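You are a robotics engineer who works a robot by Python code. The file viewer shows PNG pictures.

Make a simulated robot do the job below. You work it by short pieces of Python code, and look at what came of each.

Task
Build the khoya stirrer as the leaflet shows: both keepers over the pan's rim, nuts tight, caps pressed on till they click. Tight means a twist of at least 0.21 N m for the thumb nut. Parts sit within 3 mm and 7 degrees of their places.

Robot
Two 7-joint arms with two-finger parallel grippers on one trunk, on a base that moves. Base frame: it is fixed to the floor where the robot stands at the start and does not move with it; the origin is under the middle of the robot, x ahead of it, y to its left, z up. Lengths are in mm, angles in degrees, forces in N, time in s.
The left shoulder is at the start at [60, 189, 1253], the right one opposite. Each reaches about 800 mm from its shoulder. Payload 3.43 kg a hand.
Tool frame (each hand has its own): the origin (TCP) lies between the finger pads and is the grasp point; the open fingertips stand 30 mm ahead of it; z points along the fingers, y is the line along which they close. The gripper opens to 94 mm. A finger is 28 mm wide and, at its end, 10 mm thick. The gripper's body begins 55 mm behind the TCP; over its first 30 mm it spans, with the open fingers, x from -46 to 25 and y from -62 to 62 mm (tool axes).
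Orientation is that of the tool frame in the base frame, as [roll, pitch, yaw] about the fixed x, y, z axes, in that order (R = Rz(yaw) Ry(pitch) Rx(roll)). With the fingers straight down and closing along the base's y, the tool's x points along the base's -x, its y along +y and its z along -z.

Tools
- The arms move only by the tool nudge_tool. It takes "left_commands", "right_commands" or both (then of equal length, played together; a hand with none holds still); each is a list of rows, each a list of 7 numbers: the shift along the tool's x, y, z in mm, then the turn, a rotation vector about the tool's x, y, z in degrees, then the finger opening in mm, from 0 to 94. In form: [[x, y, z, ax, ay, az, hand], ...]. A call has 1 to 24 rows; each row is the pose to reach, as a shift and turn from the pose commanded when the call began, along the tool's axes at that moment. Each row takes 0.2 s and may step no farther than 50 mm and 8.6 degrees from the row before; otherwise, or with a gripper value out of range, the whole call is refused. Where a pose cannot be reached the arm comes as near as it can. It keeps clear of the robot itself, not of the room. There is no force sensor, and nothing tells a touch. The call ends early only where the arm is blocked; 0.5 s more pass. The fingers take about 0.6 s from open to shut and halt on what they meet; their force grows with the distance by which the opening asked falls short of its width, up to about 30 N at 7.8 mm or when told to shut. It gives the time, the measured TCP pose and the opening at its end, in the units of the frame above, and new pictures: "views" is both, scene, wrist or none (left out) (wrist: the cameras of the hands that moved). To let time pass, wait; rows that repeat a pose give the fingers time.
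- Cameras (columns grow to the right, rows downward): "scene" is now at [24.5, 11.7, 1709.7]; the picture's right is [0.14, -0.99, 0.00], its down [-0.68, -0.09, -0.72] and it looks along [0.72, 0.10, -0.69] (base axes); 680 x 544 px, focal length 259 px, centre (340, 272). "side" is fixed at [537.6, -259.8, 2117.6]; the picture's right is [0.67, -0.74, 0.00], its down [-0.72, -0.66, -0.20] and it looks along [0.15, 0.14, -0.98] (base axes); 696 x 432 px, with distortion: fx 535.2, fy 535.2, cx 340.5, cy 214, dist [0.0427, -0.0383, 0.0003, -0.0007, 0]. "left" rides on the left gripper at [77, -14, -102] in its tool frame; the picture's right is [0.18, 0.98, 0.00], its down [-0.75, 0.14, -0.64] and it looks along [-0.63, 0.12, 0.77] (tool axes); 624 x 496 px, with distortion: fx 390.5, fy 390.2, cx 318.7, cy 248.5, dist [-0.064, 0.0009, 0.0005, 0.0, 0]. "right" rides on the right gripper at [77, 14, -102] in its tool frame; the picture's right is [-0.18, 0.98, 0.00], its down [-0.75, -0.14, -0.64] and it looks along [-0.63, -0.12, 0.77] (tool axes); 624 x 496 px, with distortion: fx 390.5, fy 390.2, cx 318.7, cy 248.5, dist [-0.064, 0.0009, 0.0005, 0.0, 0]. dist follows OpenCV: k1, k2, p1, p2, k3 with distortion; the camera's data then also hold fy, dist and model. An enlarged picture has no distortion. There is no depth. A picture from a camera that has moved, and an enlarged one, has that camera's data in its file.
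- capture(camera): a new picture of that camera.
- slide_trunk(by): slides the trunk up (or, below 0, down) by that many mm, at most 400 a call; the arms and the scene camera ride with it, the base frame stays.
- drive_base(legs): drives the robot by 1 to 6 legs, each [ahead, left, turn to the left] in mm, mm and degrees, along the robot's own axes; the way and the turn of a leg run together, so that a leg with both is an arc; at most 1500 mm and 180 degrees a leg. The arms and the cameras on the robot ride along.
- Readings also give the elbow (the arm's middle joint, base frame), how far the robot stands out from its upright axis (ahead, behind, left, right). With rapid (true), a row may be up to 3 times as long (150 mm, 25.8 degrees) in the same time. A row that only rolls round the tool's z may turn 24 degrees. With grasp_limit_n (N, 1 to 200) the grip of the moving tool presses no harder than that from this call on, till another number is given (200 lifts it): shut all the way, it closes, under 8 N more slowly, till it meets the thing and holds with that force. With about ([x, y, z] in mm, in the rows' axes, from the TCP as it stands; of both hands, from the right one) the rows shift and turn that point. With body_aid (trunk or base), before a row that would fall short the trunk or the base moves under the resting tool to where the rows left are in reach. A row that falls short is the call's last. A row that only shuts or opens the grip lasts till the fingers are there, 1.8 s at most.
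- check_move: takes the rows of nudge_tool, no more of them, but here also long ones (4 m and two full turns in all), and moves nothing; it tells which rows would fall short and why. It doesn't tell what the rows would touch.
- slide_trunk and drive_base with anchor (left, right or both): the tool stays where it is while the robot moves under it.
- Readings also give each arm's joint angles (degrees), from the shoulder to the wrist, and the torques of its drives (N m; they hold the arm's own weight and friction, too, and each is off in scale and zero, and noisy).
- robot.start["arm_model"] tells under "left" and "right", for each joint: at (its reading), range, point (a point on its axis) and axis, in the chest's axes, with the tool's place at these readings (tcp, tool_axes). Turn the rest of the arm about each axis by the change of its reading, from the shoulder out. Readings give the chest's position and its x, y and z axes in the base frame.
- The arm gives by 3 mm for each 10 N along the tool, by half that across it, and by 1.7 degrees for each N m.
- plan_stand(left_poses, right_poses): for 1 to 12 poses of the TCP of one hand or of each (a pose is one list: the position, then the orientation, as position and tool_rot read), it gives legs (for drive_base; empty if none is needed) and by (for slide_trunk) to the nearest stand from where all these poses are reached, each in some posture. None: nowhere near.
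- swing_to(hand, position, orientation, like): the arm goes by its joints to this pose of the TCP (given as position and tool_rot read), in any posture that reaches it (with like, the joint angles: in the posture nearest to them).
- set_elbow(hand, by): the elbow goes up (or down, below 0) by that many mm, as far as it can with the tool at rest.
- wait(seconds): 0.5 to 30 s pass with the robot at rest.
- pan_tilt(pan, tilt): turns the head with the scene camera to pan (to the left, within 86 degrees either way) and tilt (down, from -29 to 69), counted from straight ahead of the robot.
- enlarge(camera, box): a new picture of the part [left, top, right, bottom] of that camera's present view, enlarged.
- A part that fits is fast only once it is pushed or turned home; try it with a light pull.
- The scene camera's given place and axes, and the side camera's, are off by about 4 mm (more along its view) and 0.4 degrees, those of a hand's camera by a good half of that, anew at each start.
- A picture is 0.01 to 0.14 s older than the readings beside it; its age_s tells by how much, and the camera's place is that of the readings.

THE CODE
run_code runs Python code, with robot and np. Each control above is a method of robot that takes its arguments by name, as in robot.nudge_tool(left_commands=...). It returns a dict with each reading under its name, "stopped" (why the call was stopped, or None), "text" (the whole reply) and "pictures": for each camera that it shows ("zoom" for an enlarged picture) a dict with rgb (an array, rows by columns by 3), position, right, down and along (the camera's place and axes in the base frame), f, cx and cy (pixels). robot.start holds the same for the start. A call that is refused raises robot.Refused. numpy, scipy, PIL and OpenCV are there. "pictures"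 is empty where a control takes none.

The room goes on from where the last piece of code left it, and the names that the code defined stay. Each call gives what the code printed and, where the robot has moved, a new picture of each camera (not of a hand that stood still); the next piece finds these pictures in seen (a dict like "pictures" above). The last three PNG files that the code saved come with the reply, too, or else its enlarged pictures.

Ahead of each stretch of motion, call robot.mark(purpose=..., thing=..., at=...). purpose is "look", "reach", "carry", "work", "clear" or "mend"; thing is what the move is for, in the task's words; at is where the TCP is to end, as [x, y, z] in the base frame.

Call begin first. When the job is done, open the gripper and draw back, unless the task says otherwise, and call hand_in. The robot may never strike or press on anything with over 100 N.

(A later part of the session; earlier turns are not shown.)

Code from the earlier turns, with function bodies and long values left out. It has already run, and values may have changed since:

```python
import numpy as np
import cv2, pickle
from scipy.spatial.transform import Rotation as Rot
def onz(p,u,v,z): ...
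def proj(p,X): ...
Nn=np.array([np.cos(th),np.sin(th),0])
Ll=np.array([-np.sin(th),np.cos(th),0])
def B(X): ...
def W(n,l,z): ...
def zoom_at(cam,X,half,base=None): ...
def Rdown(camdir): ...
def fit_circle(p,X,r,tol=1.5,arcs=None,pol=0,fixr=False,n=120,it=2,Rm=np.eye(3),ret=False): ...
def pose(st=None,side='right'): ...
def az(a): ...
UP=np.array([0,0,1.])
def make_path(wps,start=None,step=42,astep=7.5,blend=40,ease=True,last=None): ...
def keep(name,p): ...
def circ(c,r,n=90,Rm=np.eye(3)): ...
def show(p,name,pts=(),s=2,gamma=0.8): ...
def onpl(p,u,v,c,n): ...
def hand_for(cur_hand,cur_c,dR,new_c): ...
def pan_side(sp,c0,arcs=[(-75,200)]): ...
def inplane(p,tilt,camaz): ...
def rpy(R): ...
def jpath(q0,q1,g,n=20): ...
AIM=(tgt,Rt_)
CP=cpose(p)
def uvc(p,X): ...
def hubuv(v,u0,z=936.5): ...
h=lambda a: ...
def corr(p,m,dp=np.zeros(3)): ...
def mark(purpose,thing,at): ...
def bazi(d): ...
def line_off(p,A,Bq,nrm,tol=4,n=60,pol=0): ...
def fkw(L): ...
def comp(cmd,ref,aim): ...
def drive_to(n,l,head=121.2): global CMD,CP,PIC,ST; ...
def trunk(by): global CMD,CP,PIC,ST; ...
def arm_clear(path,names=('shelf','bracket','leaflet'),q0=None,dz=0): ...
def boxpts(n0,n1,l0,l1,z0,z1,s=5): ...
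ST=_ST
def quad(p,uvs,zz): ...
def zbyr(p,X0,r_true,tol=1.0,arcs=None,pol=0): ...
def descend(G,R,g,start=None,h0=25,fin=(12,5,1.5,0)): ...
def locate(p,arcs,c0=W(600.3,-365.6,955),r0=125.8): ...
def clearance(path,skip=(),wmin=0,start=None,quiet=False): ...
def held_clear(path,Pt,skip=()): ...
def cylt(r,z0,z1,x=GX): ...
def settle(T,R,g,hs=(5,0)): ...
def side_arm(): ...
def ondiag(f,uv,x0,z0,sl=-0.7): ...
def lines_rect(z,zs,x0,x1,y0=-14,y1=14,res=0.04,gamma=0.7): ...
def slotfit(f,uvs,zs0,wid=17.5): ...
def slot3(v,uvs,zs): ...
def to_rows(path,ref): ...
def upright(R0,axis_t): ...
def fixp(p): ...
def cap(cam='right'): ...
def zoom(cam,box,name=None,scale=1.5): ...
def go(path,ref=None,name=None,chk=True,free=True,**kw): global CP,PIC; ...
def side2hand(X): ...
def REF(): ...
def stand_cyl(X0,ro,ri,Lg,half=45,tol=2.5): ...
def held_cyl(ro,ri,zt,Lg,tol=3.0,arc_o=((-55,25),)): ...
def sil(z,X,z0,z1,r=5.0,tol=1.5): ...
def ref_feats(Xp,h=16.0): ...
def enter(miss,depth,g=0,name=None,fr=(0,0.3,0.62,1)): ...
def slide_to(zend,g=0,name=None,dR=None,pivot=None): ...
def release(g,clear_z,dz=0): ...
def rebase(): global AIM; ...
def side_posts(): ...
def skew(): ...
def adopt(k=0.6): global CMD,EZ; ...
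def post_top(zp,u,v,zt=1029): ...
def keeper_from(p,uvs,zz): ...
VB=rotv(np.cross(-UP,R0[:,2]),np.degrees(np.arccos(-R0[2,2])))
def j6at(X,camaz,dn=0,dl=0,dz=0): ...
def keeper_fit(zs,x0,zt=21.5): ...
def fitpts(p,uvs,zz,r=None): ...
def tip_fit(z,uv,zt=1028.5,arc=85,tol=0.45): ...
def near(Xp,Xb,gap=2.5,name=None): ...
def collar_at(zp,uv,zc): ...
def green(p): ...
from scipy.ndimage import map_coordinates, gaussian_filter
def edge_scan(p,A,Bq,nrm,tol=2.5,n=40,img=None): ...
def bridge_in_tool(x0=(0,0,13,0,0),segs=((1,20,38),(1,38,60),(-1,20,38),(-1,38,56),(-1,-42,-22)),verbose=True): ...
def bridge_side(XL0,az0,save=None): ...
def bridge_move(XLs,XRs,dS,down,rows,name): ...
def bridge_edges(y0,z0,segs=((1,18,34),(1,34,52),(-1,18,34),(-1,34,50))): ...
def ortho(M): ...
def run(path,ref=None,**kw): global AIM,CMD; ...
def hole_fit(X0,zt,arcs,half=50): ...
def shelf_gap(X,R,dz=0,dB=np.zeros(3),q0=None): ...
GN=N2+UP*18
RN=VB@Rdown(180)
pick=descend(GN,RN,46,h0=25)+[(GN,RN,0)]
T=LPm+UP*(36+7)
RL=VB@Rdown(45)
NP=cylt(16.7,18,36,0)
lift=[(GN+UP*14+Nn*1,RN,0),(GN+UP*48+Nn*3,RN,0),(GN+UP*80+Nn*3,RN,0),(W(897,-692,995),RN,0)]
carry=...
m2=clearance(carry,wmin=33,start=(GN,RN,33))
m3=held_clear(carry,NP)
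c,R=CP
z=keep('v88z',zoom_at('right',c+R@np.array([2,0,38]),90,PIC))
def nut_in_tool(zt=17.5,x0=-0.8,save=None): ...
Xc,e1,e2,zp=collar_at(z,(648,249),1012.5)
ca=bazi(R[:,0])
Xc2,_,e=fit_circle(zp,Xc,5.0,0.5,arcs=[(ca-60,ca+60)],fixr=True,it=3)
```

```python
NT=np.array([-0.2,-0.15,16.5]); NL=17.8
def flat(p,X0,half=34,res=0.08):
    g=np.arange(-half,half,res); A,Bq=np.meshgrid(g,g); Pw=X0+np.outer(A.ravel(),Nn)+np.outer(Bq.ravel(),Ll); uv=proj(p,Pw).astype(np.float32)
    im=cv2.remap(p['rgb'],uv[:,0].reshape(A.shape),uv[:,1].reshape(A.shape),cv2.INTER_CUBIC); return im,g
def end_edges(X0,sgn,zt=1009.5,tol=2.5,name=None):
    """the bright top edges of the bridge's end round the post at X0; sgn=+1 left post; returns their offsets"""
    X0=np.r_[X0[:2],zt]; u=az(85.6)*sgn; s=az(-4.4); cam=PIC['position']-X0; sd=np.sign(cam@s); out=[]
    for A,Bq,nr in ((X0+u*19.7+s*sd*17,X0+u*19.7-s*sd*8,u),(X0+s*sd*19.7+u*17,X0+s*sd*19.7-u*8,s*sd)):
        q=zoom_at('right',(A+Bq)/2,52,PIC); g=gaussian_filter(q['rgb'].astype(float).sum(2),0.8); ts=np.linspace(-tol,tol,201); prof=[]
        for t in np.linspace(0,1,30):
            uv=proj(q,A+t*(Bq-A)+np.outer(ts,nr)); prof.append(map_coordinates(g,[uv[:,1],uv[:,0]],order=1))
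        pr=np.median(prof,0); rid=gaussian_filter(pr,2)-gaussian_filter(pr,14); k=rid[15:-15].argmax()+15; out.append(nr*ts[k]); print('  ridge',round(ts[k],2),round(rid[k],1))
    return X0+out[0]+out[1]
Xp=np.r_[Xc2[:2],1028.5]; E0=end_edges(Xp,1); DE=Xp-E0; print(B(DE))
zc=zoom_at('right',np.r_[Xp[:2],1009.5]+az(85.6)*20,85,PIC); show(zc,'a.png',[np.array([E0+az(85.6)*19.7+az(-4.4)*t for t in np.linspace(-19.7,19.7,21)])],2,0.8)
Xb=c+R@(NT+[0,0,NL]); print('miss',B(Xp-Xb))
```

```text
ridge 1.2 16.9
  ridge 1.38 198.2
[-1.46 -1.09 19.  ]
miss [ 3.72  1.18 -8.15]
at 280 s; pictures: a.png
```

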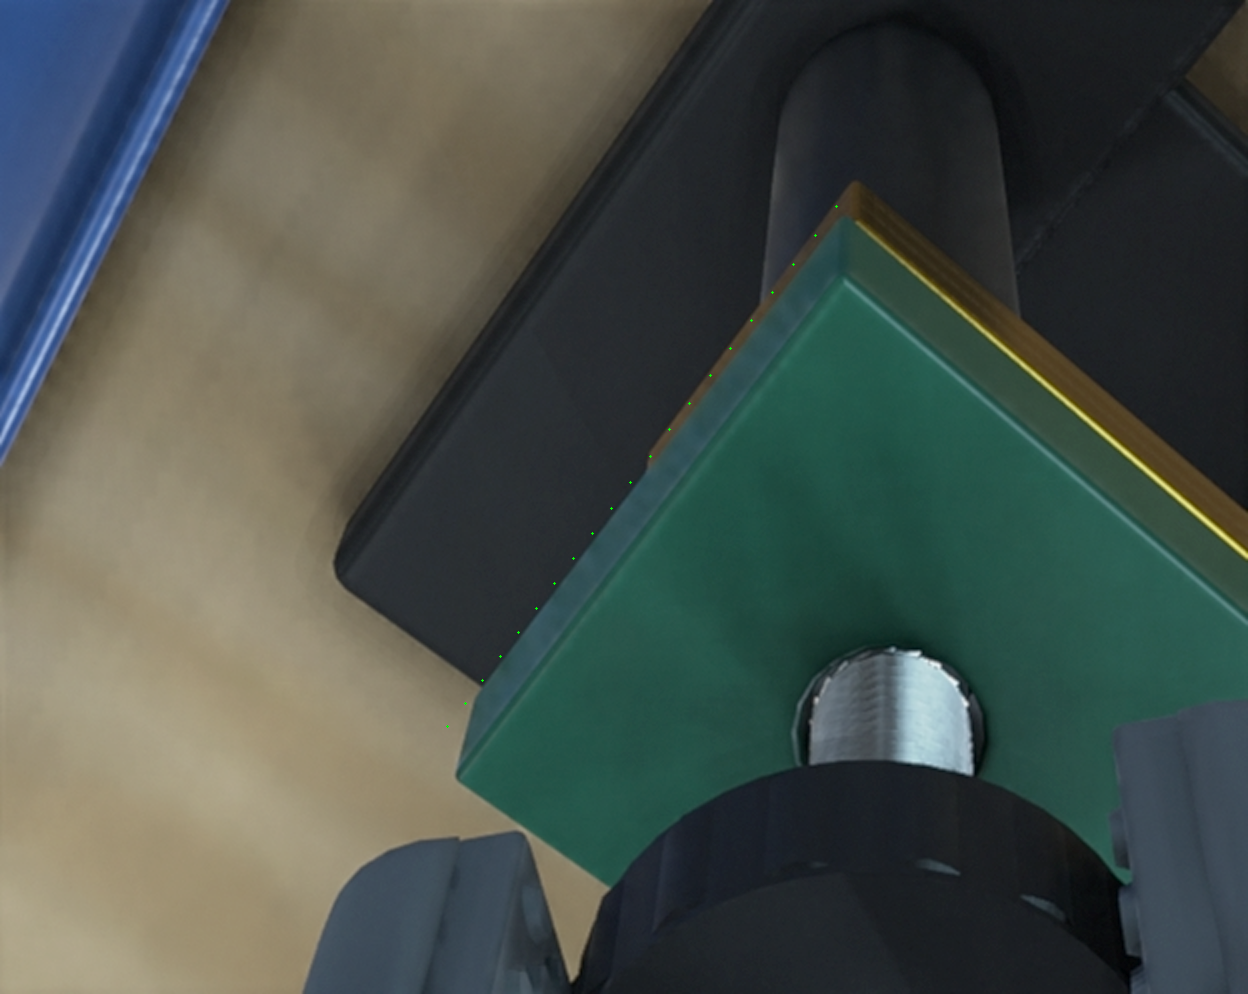

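```python
A=onz(zc,*h((846,279)),1009.5); Bq=onz(zc,*h((458,776)),1009.5); print(B(A-Xp),B(Bq-Xp),np.linalg.norm(A-Bq))
DA,DB=Xp-A,Xp-Bq
```

```text
[ 19.7   16.61 -19.  ] [-19.22  20.07 -19.  ] 39.07561526273577
at 280 s; pictures: none, as the robot has not moved
```

```python
p0,R0=REF(); sh=np.r_[(Xp-Xb)[:2],0]
go([(p0+sh*0.7-UP*1,R0,0),(p0+sh-UP*4,R0,0),(p0+sh-UP*6,R0,0)],ref=REF(),name='v89',chk=False)
c,R=CP; Xb=c+R@(NT+[0,0,NL])
zc=zoom_at('right',np.r_[Xb[:2],1009.5]+az(85.6)*20,85,PIC); Xq=np.r_[Xb[:2],1028.5]; show(zc,'a.png',[np.array([Xq-DA,Xq-DB]),circ(Xq-UP*16,5)],2,0.8)
print(proj(zc,np.array([Xq-DA,Xq-DB]))*2)
```

```text
t 281.0 at [ 615.87 -198.74 1064.43] off aim [ 1.72 -1.37 -0.52] e [ 0.21 -1.09  0.53] tcp-cmd [-0.82  0.77 -0.52] rot [-0.17  0.13 -0.11] w 29.0 
 q [28.3, 52.9, 14.3, 64.6, -0.1, 47.9, -163.2] tq [-0.19, -15.59, -10.28, -5.93, -0.11, -0.07, -0.03]
[[853.04 274.98]
 [460.32 770.87]]
at 281 s; pictures: scene, right, side, a.png
```

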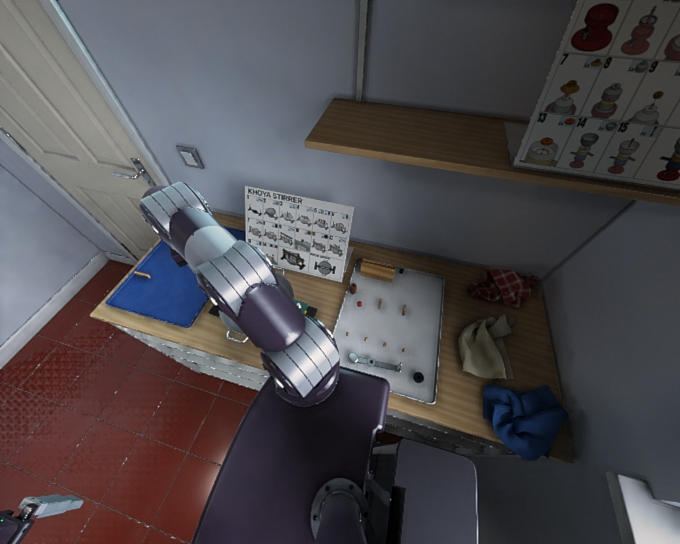

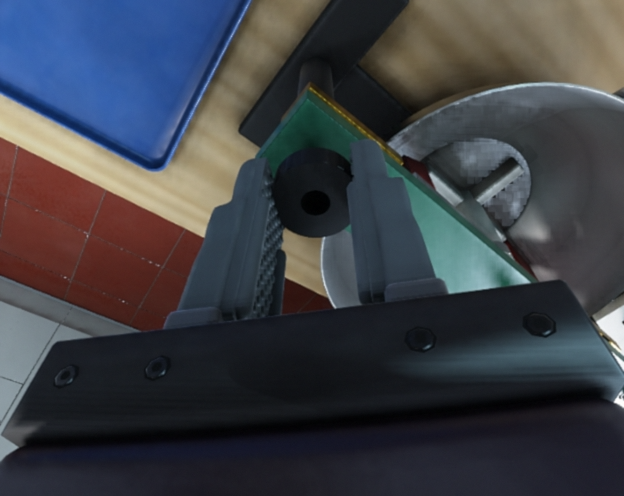

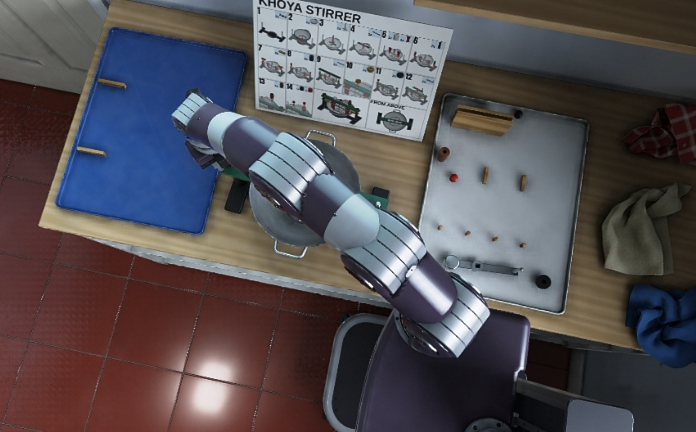

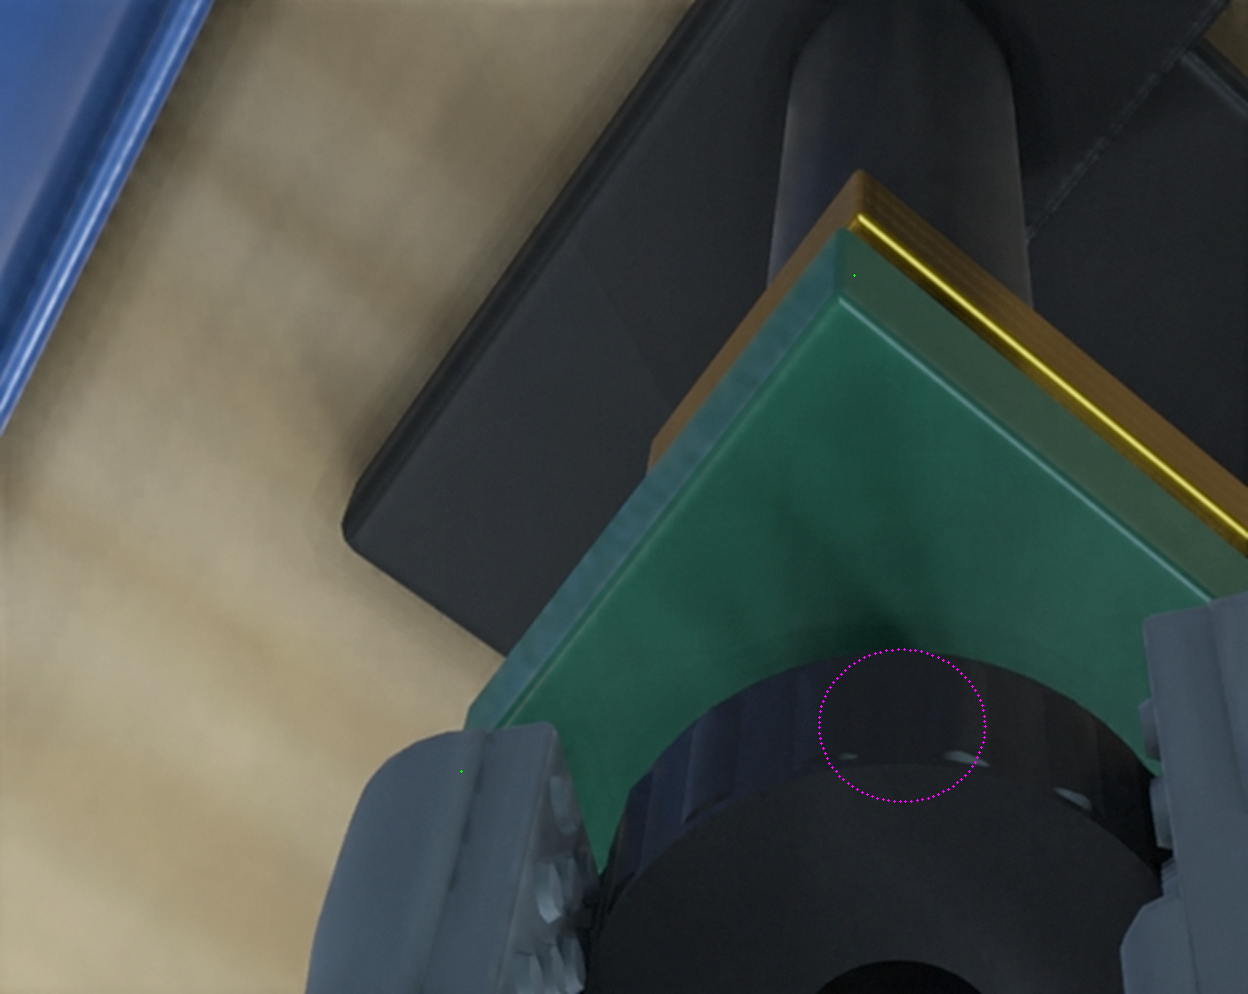

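```python
def cornerA(uv,zc): 
    Xq=onz(zc,*h(uv),1009.5)+DA; c,R=CP; Xb=c+R@(NT+[0,0,NL]); print('miss',B(Xq-Xb),'tool',R.T@(Xq-Xb)); return Xq-Xb
def look_corner(sgn=1):
    c,R=CP; Xb=c+R@(NT+[0,0,NL]); Xq=np.r_[Xb[:2],1028.5]
    zc=zoom_at('right',(Xq-DA)*0.75+0.25*(Xq-UP*19),60,PIC); show(zc,'a.png',[np.array([Xq-DA])],2,0.8); print('nut bottom z',Xb[2].round(1),'corner expected',proj(zc,np.array([Xq-DA]))*2+0.5); return zc
miss=cornerA((841,298),zc)
lag,dt=enter(miss*0.9,6,name='v90',fr=(0,0.25,0.6,1))
zc=look_corner()
```

```text
miss [-1.43 -0.11 -1.63] tool [-1.09 -0.94  1.62]
t 282.2 at [ 614.16 -198.33 1059.46] off aim [-0.43  0.51  1.02] e [-0.22 -0.58  2.58] tcp-cmd [-1.53 -0.49  0.98] rot [-0.1  -0.04 -0.04] w 28.9 
 q [28.3, 53.0, 14.8, 64.9, 0.0, 47.1, -163.2] tq [0.03, -14.86, -10.76, -6.59, -0.24, -0.04, -0.02]
lag 2.1 dtq [ 0.73 -0.48 -0.66]
nut bottom z 1025.2 corner expected [[604.43 336.83]]
at 282 s; pictures: scene, right, side, a.png
```

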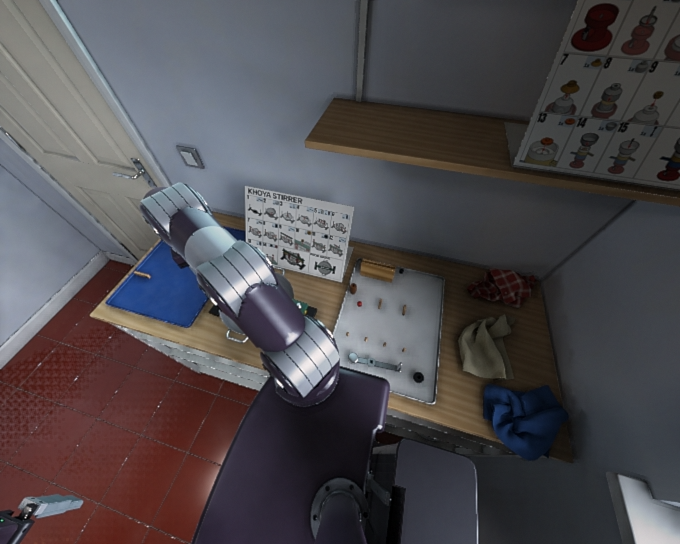

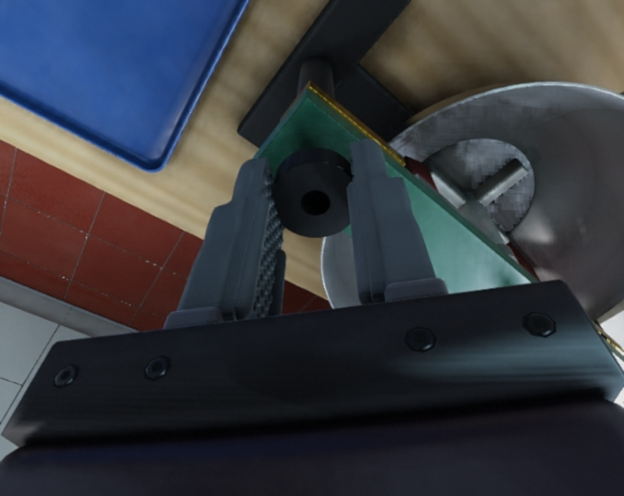

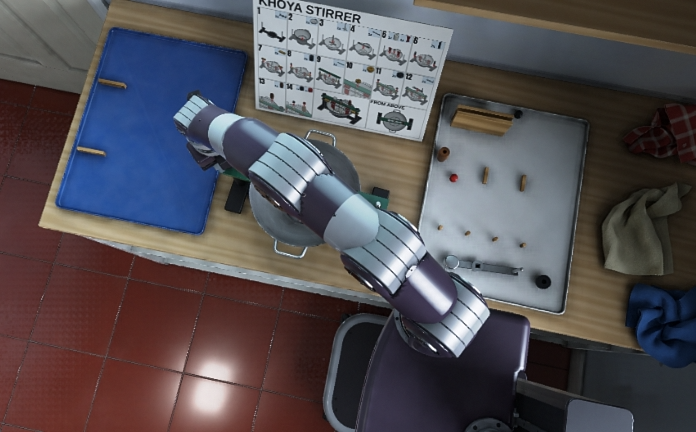

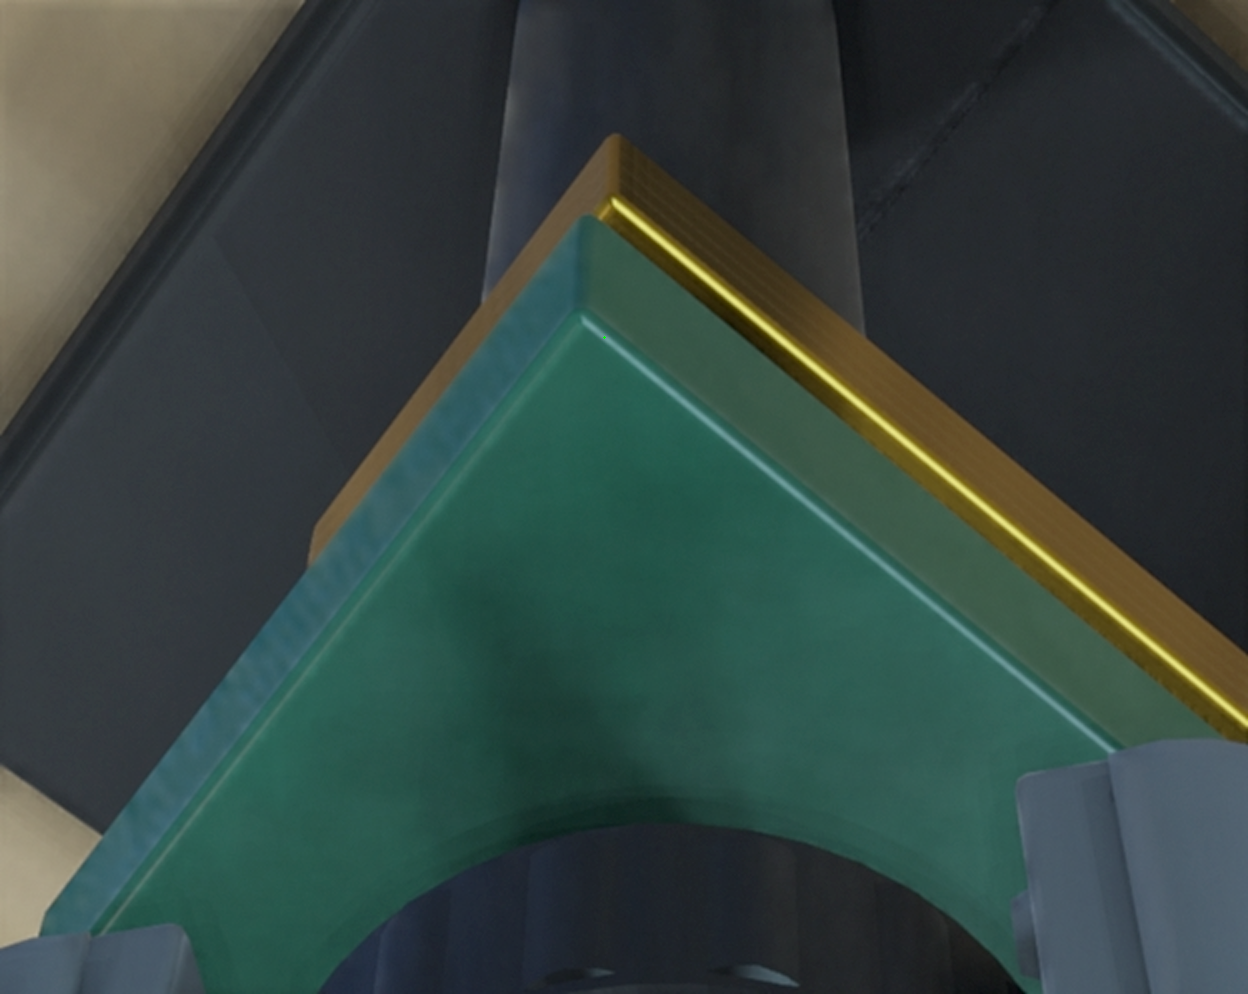

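```python
miss=cornerA((582,316),zc)
lag,dt=enter(miss,3,name='v91',fr=(0,0.4,1))
zc=look_corner()
```

```text
miss [0.18 1.13 3.34] tool [ 0.92 -0.66 -3.35]
t 283.1 at [ 614.96 -197.37 1056.19] off aim [ 0.63 -0.16 -0.27] e [ 0.41 -0.75  2.04] tcp-cmd [-1.72 -0.68  1.68] rot [-0.04  0.07 -0.  ] w 28.9 
 q [28.2, 53.5, 14.7, 64.5, -0.1, 47.1, -163.1] tq [0.17, -15.45, -10.12, -5.94, -0.05, -0.06, -0.07]
lag 1.5 dtq [-0.59  0.64  0.65]
nut bottom z 1021.9 corner expected [[602.69 336.44]]
at 283 s; pictures: scene, side, a.png
```

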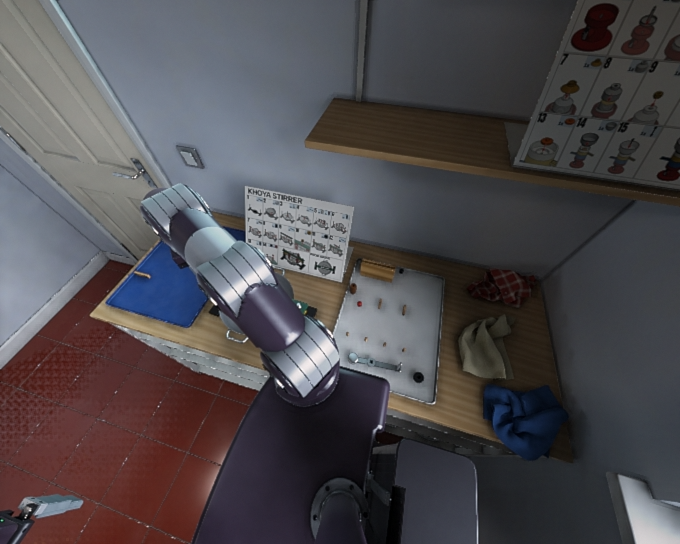

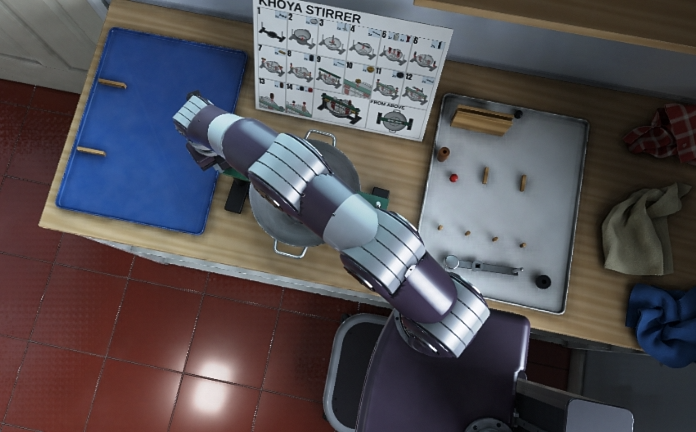

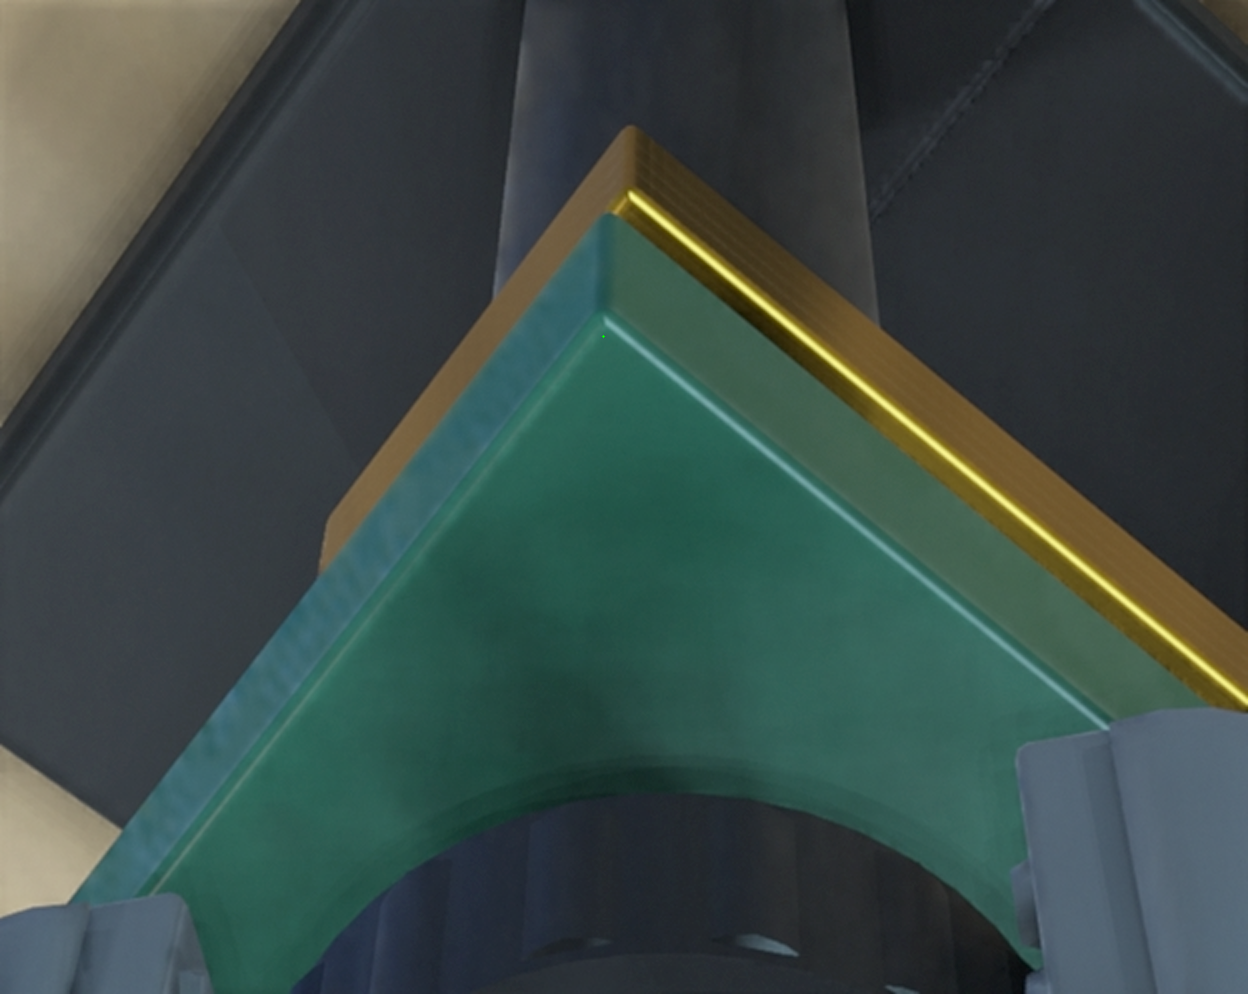

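```python
miss=cornerA((605,319),zc)
lag,dt=enter(miss*0.6,5,name='v92',fr=(0.4,1))
if dt[0]<1.3: lag,dt=enter(np.zeros(3),5,name='v93',fr=(0.5,1))
zc=look_corner()
c,R=CP; z=zoom_at('right',c+R@np.array([2,0,22]),80,PIC); show(z,'b.png',[],2,0.5)
```

```text
miss [0.59 0.28 6.61] tool [ 0.62  0.22 -6.61]
t 284.0 at [ 613.84 -197.1  1051.11] off aim [-1.47  0.1  -0.08] e [-1.06 -0.65  1.88] tcp-cmd [-1.24 -0.06  0.98] rot [ 0.03 -0.1   0.  ] w 28.9 
 q [28.3, 54.5, 14.6, 63.8, 0.0, 47.1, -163.2] tq [0.62, -15.21, -11.41, -7.97, -0.31, -0.43, -0.06]
lag 1.4 dtq [ 0.24 -1.29 -2.03]
t 284.7 at [ 613.28 -198.03 1050.46] off aim [-0.56 -0.93  4.35] e [-1.62 -1.57  5.54] tcp-cmd [-1.44 -1.35  6.18] rot [-0.15  0.05 -0.09] w 28.9 
 q [28.2, 55.0, 14.6, 63.4, -0.1, 47.0, -163.1] tq [-0.12, -11.97, -8.91, -6.11, -0.18, -0.59, -0.03]
lag 5.0 dtq [3.24 2.5  1.86]
nut bottom z 1016.2 corner expected [[610.11 329.22]]
at 285 s; pictures: scene, right, side, a.png, b.png
```

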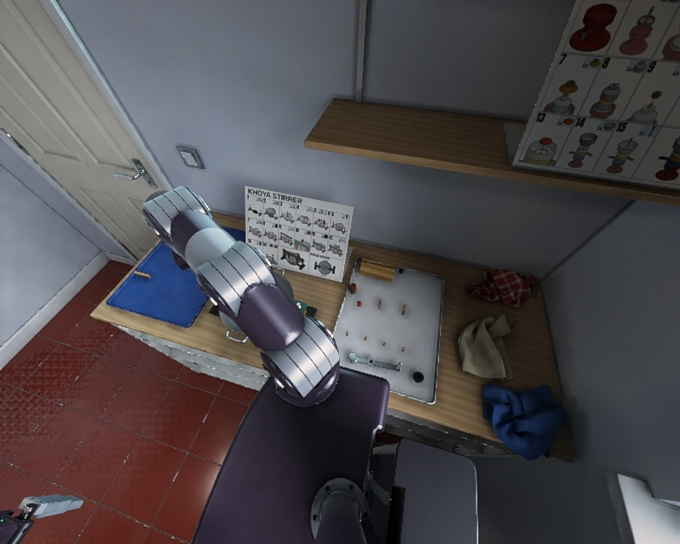

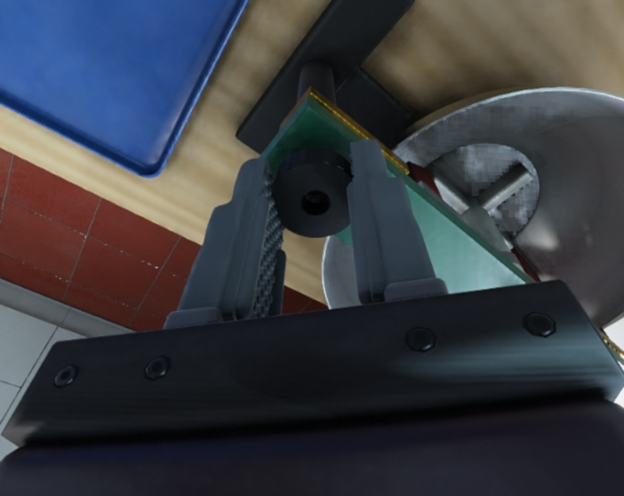

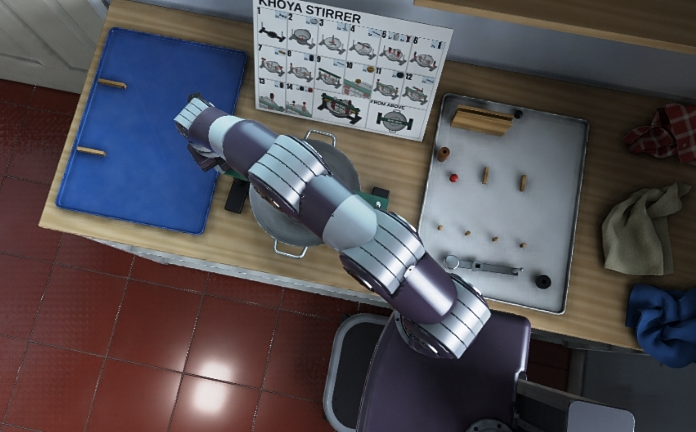

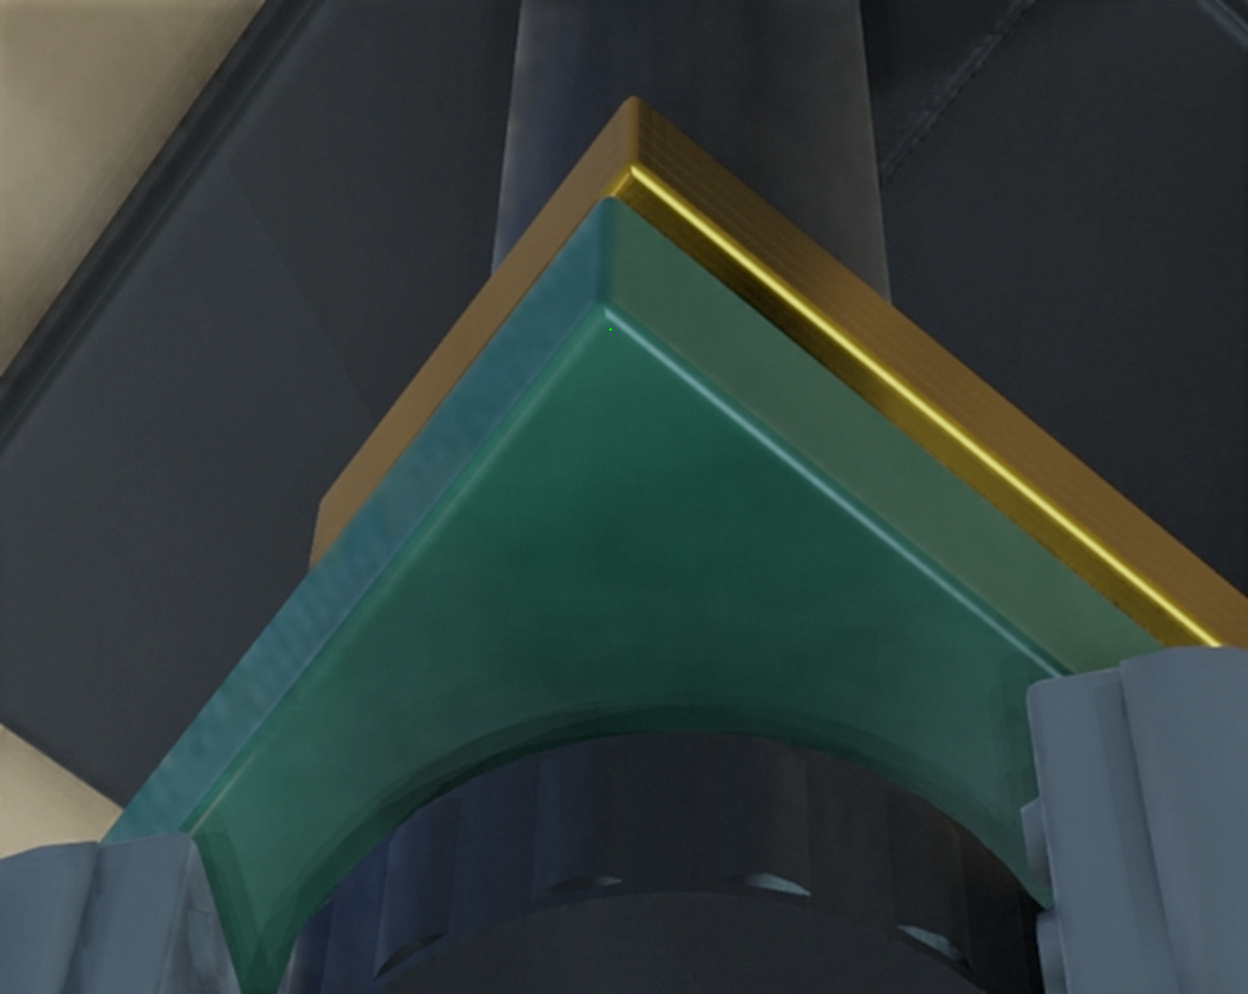

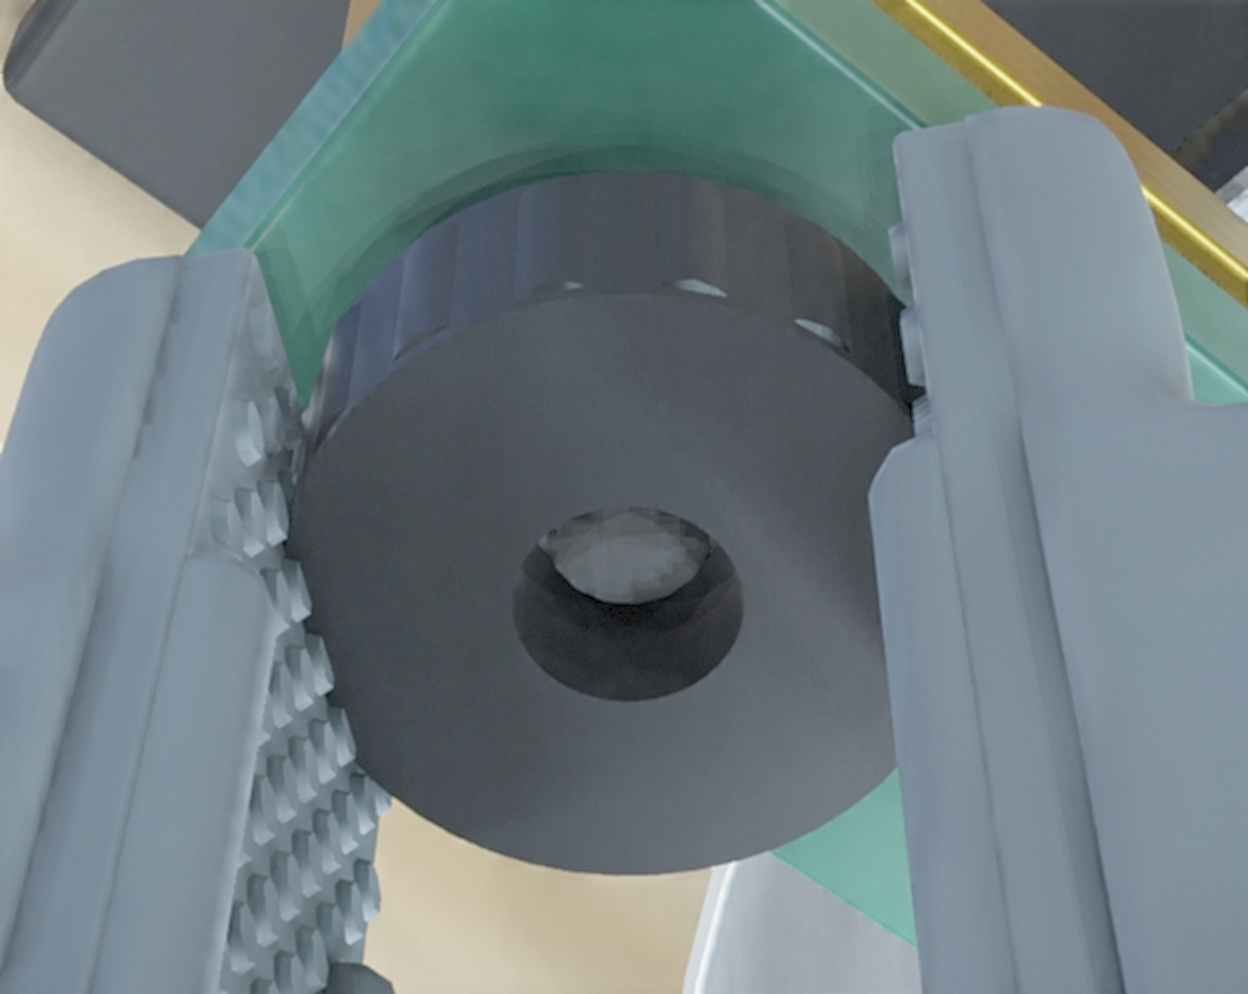

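```python
def tip_depth(save=None):
    """how far the post's tip lies under the nut's top (from the far edges of bore and tip)"""
    c,R=CP; ca=bazi(R[:,0]); X0=c+R@NT; q=zoom_at('right',X0,22,PIC)
    Xi,ri,e=fit_circle(q,X0,5.38,1.5,arcs=[(ca+60,ca+300)],it=3,fixr=True); best=None; o=q['position']
    g=gaussian_filter(q['rgb'].astype(float).sum(2),1.2); a=np.radians(ca+180+np.linspace(-38,38,25)); D=np.outer(np.cos(a),Nn)+np.outer(np.sin(a),Ll); ds=np.arange(-3,10,0.05); sc=[]
    for d in ds:
        u1=proj(q,Xi-UP*d+D*3.8); u2=proj(q,Xi-UP*d+D*4.1); sc.append(np.median(map_coordinates(g,u1.T[::-1],order=1)-map_coordinates(g,u2.T[::-1],order=1)))
    d=ds[int(np.argmax(sc))]; print('bore in tool',(R.T@(Xi-c)).round(2),'tip depth',round(d,2),'score',round(max(sc),1))
    if save: show(q,save,[circ(Xi,5.38),circ(Xi-UP*d,3.95)],2,0.5)
    return d
d0=tip_depth()
def roll(deg,dz=0,g=0,name=None,step=22,**kw):
    p0,R0=AIM; n=int(np.ceil(abs(deg)/step)); t=np.arange(1,n+1)/n
    go([(p0-UP*dz*k,R0@Rot.from_rotvec([0,0,np.radians(deg*k)]).as_matrix(),g) for k in t],ref=AIM,name=name,chk=False,**kw)
mark('work','thumb nut',np.r_[CP[0][:2],1044])
roll(144,0,name='v94',grasp_limit_n=18)
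d1=tip_depth('a.png'); print('advance',d0-d1,'pitch',(d0-d1)*360/144)
```

```text
bore in tool [-0.25 -0.13 16.5 ] tip depth 6.5 score 73.9
t 286.5 at [ 612.86 -199.83 1050.89] off aim [-0.98 -2.73  4.78] e [-2.04 -3.38  5.97] tcp-cmd [-2.92 -2.44  4.98] rot [-0.19  0.13 -0.28] w 28.8 
 q [28.3, 54.6, 15.4, 63.1, 0.0, 47.1, -19.5] tq [0.04, -13.21, -9.65, -7.69, 0.02, -1.23, -0.07]
bore in tool [-0.28 -0.12 16.5 ] tip depth 5.85 score 90.9
advance 0.6499999999999968 pitch 1.624999999999992
at 287 s; pictures: scene, right, side, a.png
```

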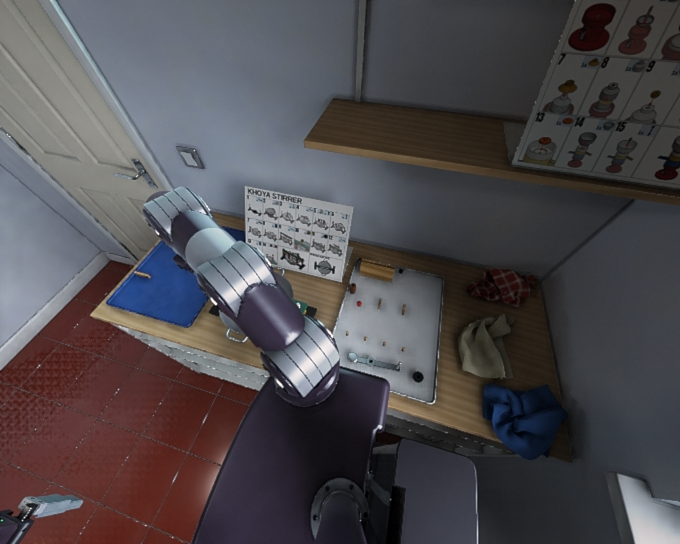

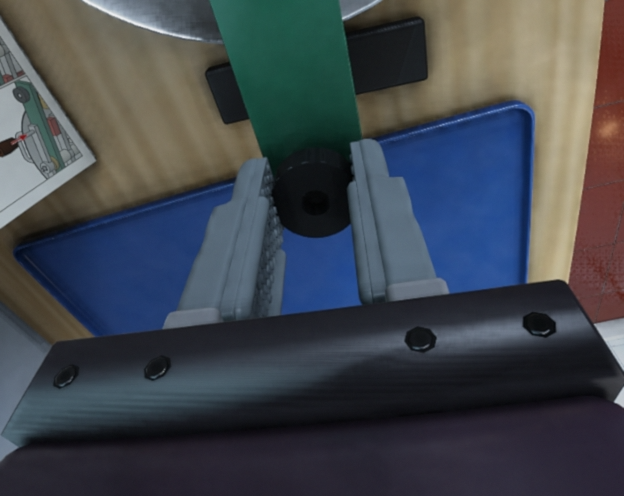

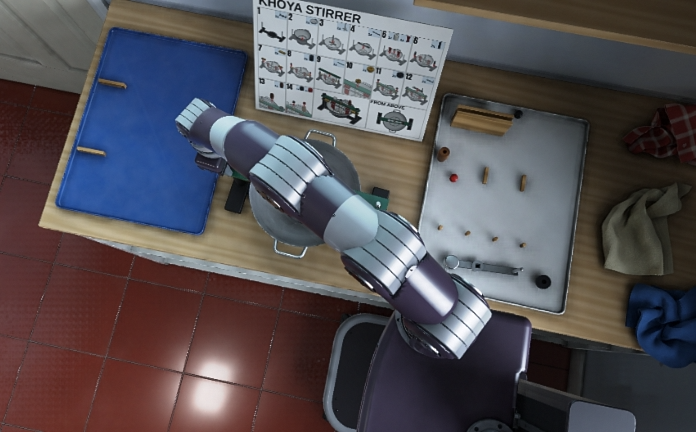

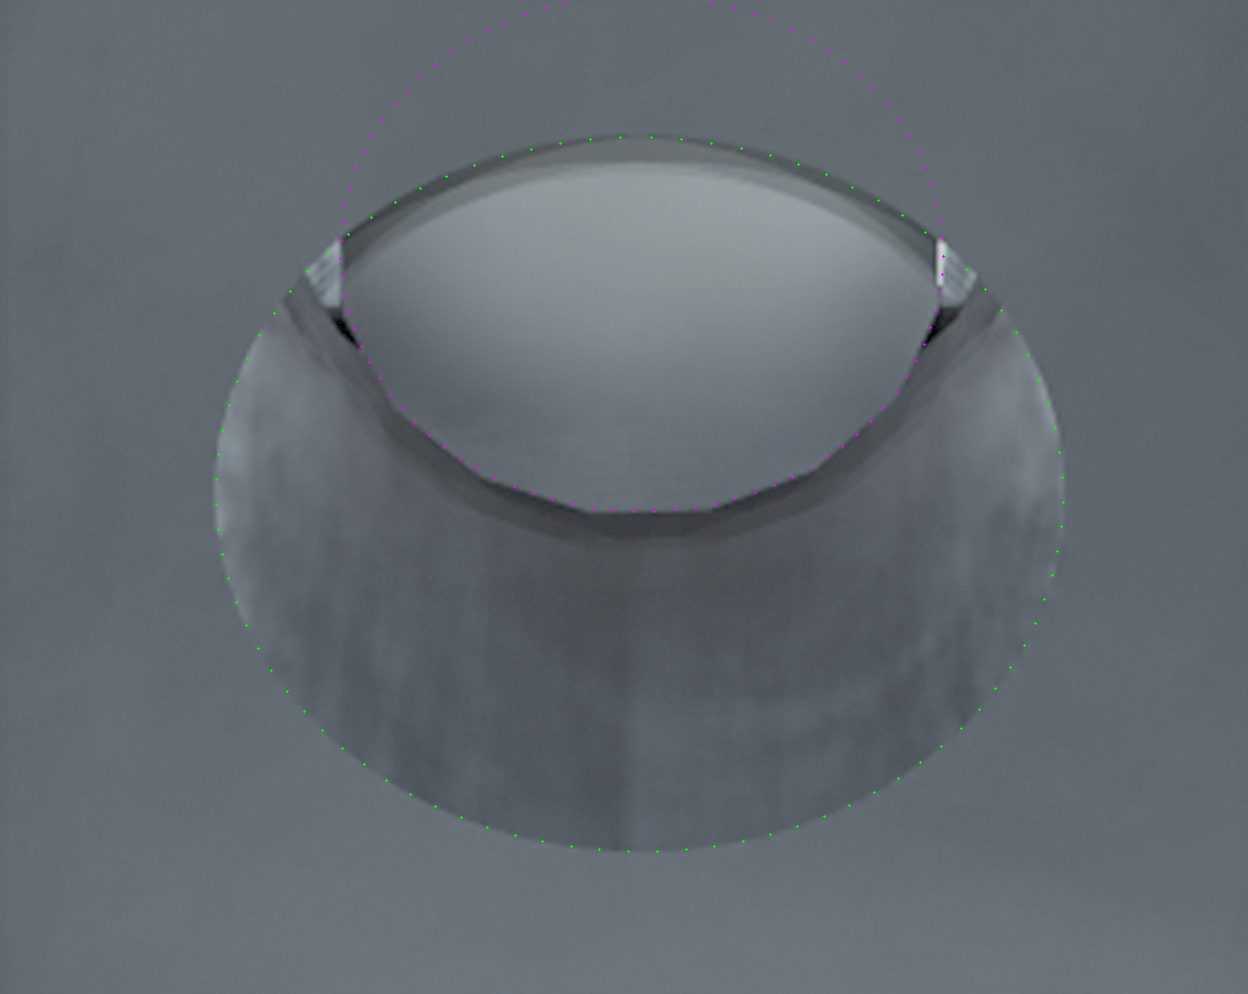

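```python
yb,zb_,yw=bridge_edges(0,41,segs=((1,24,40),(1,40,56),(-1,24,40),(-1,40,54)))
print('nut top above bridge',zb_-16.5,'post above bridge',zb_-16.5-d1)
def roll(deg,dz=0,g=0,name=None,step=23,sh=np.zeros(3),pre=(),post=(),**kw):
    p0,R0=AIM; n=int(np.ceil(abs(deg)/step)); t=np.arange(1,n+1)/n; p1=p0+sh
    pa=[(p1,R0,g_) for g_ in pre]+[(p1-UP*dz*k,R0@Rot.from_rotvec([0,0,np.radians(deg*k)]).as_matrix(),g) for k in t]
    pa+=[(pa[-1][0],pa[-1][1],g_) for g_ in post]
    go(pa,ref=AIM,name=name,chk=False,**kw)
rows=to_rows([(AIM[0]-UP*0.1*k,AIM[1]@Rot.from_rotvec([0,0,np.radians(23*k)]).as_matrix(),0) for k in (1,2,8)],AIM); print(rows)
```

```text
edges y,z,yaw [ 0.76 38.9  -2.08] 100 0.02
nut top above bridge 22.399457317628226 post above bridge 16.549457317628256
[[-1.4948686361043113e-06, 6.656798645103436e-05, 0.09999997783224931, -5.180109386779013e-18, 3.467104440406221e-18, 23.000000000000007, 0.0], [-2.9897372722120213e-06, 0.00013313597290222007, 0.199999955664726, -7.770646016552916e-18, 8.516199012264263e-18, 46.00000000000001, 0.0], [-1.1958949088844687e-05, 0.0005325438916087289, 0.7999998226586766, -6.187118951073282e-19, 1.6703583326203238e-18, 183.99999999999997, 0.0]]
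at 287 s; pictures: 762_zoom.png, 763_zoom.png, 764_zoom.png
```

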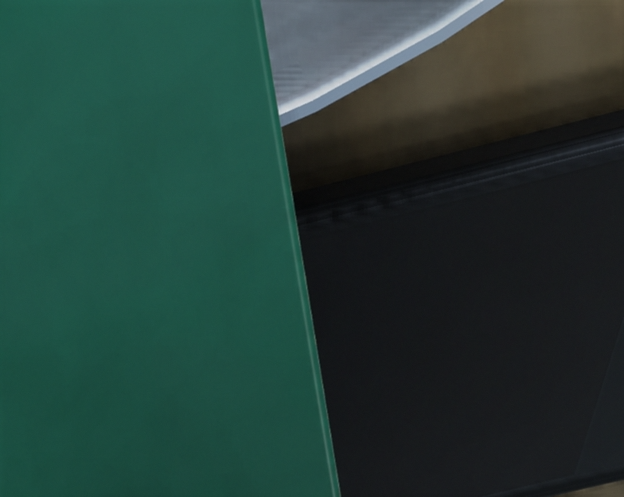

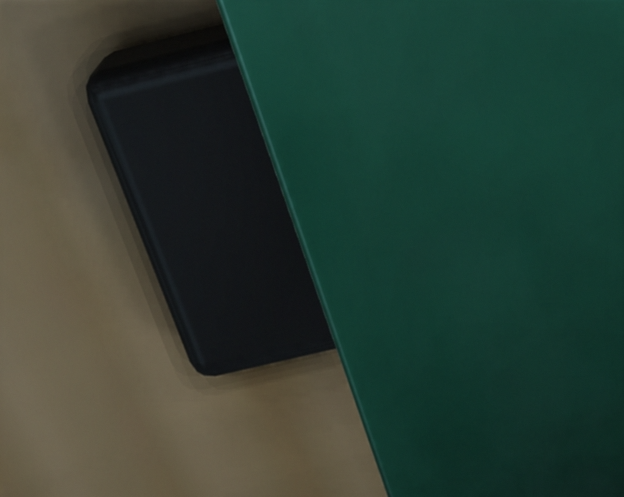

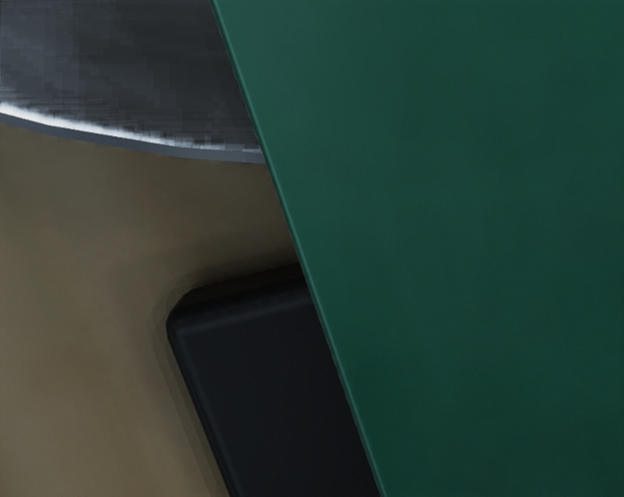

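```python
rad=az(62)
roll(184,0,name='v95',sh=-rad*1.1+UP*2.2,pre=(0,))
d2=tip_depth(); print('advance',d1-d2,'pitch',(d1-d2)*360/184)
if abs(ST['right_joint torques'][6])<0.15:
    roll(-329,0,g=40,name='v96',pre=(40,))
    a,b=nut_in_tool(zt=17.5,x0=0,save='a.png')
```

```text
t 288.8 at [ 613.56 -197.28 1048.18] off aim [ 0.24  0.8  -0.13] e [-0.82  0.15  1.61] tcp-cmd [-0.44  0.62  1.18] rot [ 0.22  0.01 -0.29] w 28.8 
 q [28.3, 53.9, 16.4, 62.7, 0.4, 46.9, 164.2] tq [0.96, -15.7, -11.89, -8.01, -0.28, -0.18, 0.0]
bore in tool [-0.32 -0.2  16.5 ] tip depth 5.1 score 33.8
advance 0.7499999999999982 pitch 1.4673913043478226
t 292.7 at [ 613.65 -198.29 1048.46] off aim [ 0.33 -0.22  0.15] e [-0.73 -0.87  2.18] tcp-cmd [0.18 1.06 0.78] rot [-0.13 -0.41 -0.27] w 40.4 
 q [28.3, 53.8, 17.4, 61.6, 0.1, 47.5, -164.5] tq [0.16, -15.0, -10.48, -6.54, -0.01, -0.06, -0.02]
nut by bore [ 0.6  -0.05 15.45] 5.423 0.01 by rim [-0.14 -0.2  16.61] 16.12 0.008 conc [0.01 0.01 0.  ]
at 293 s; pictures: scene, right, side, a.png
```

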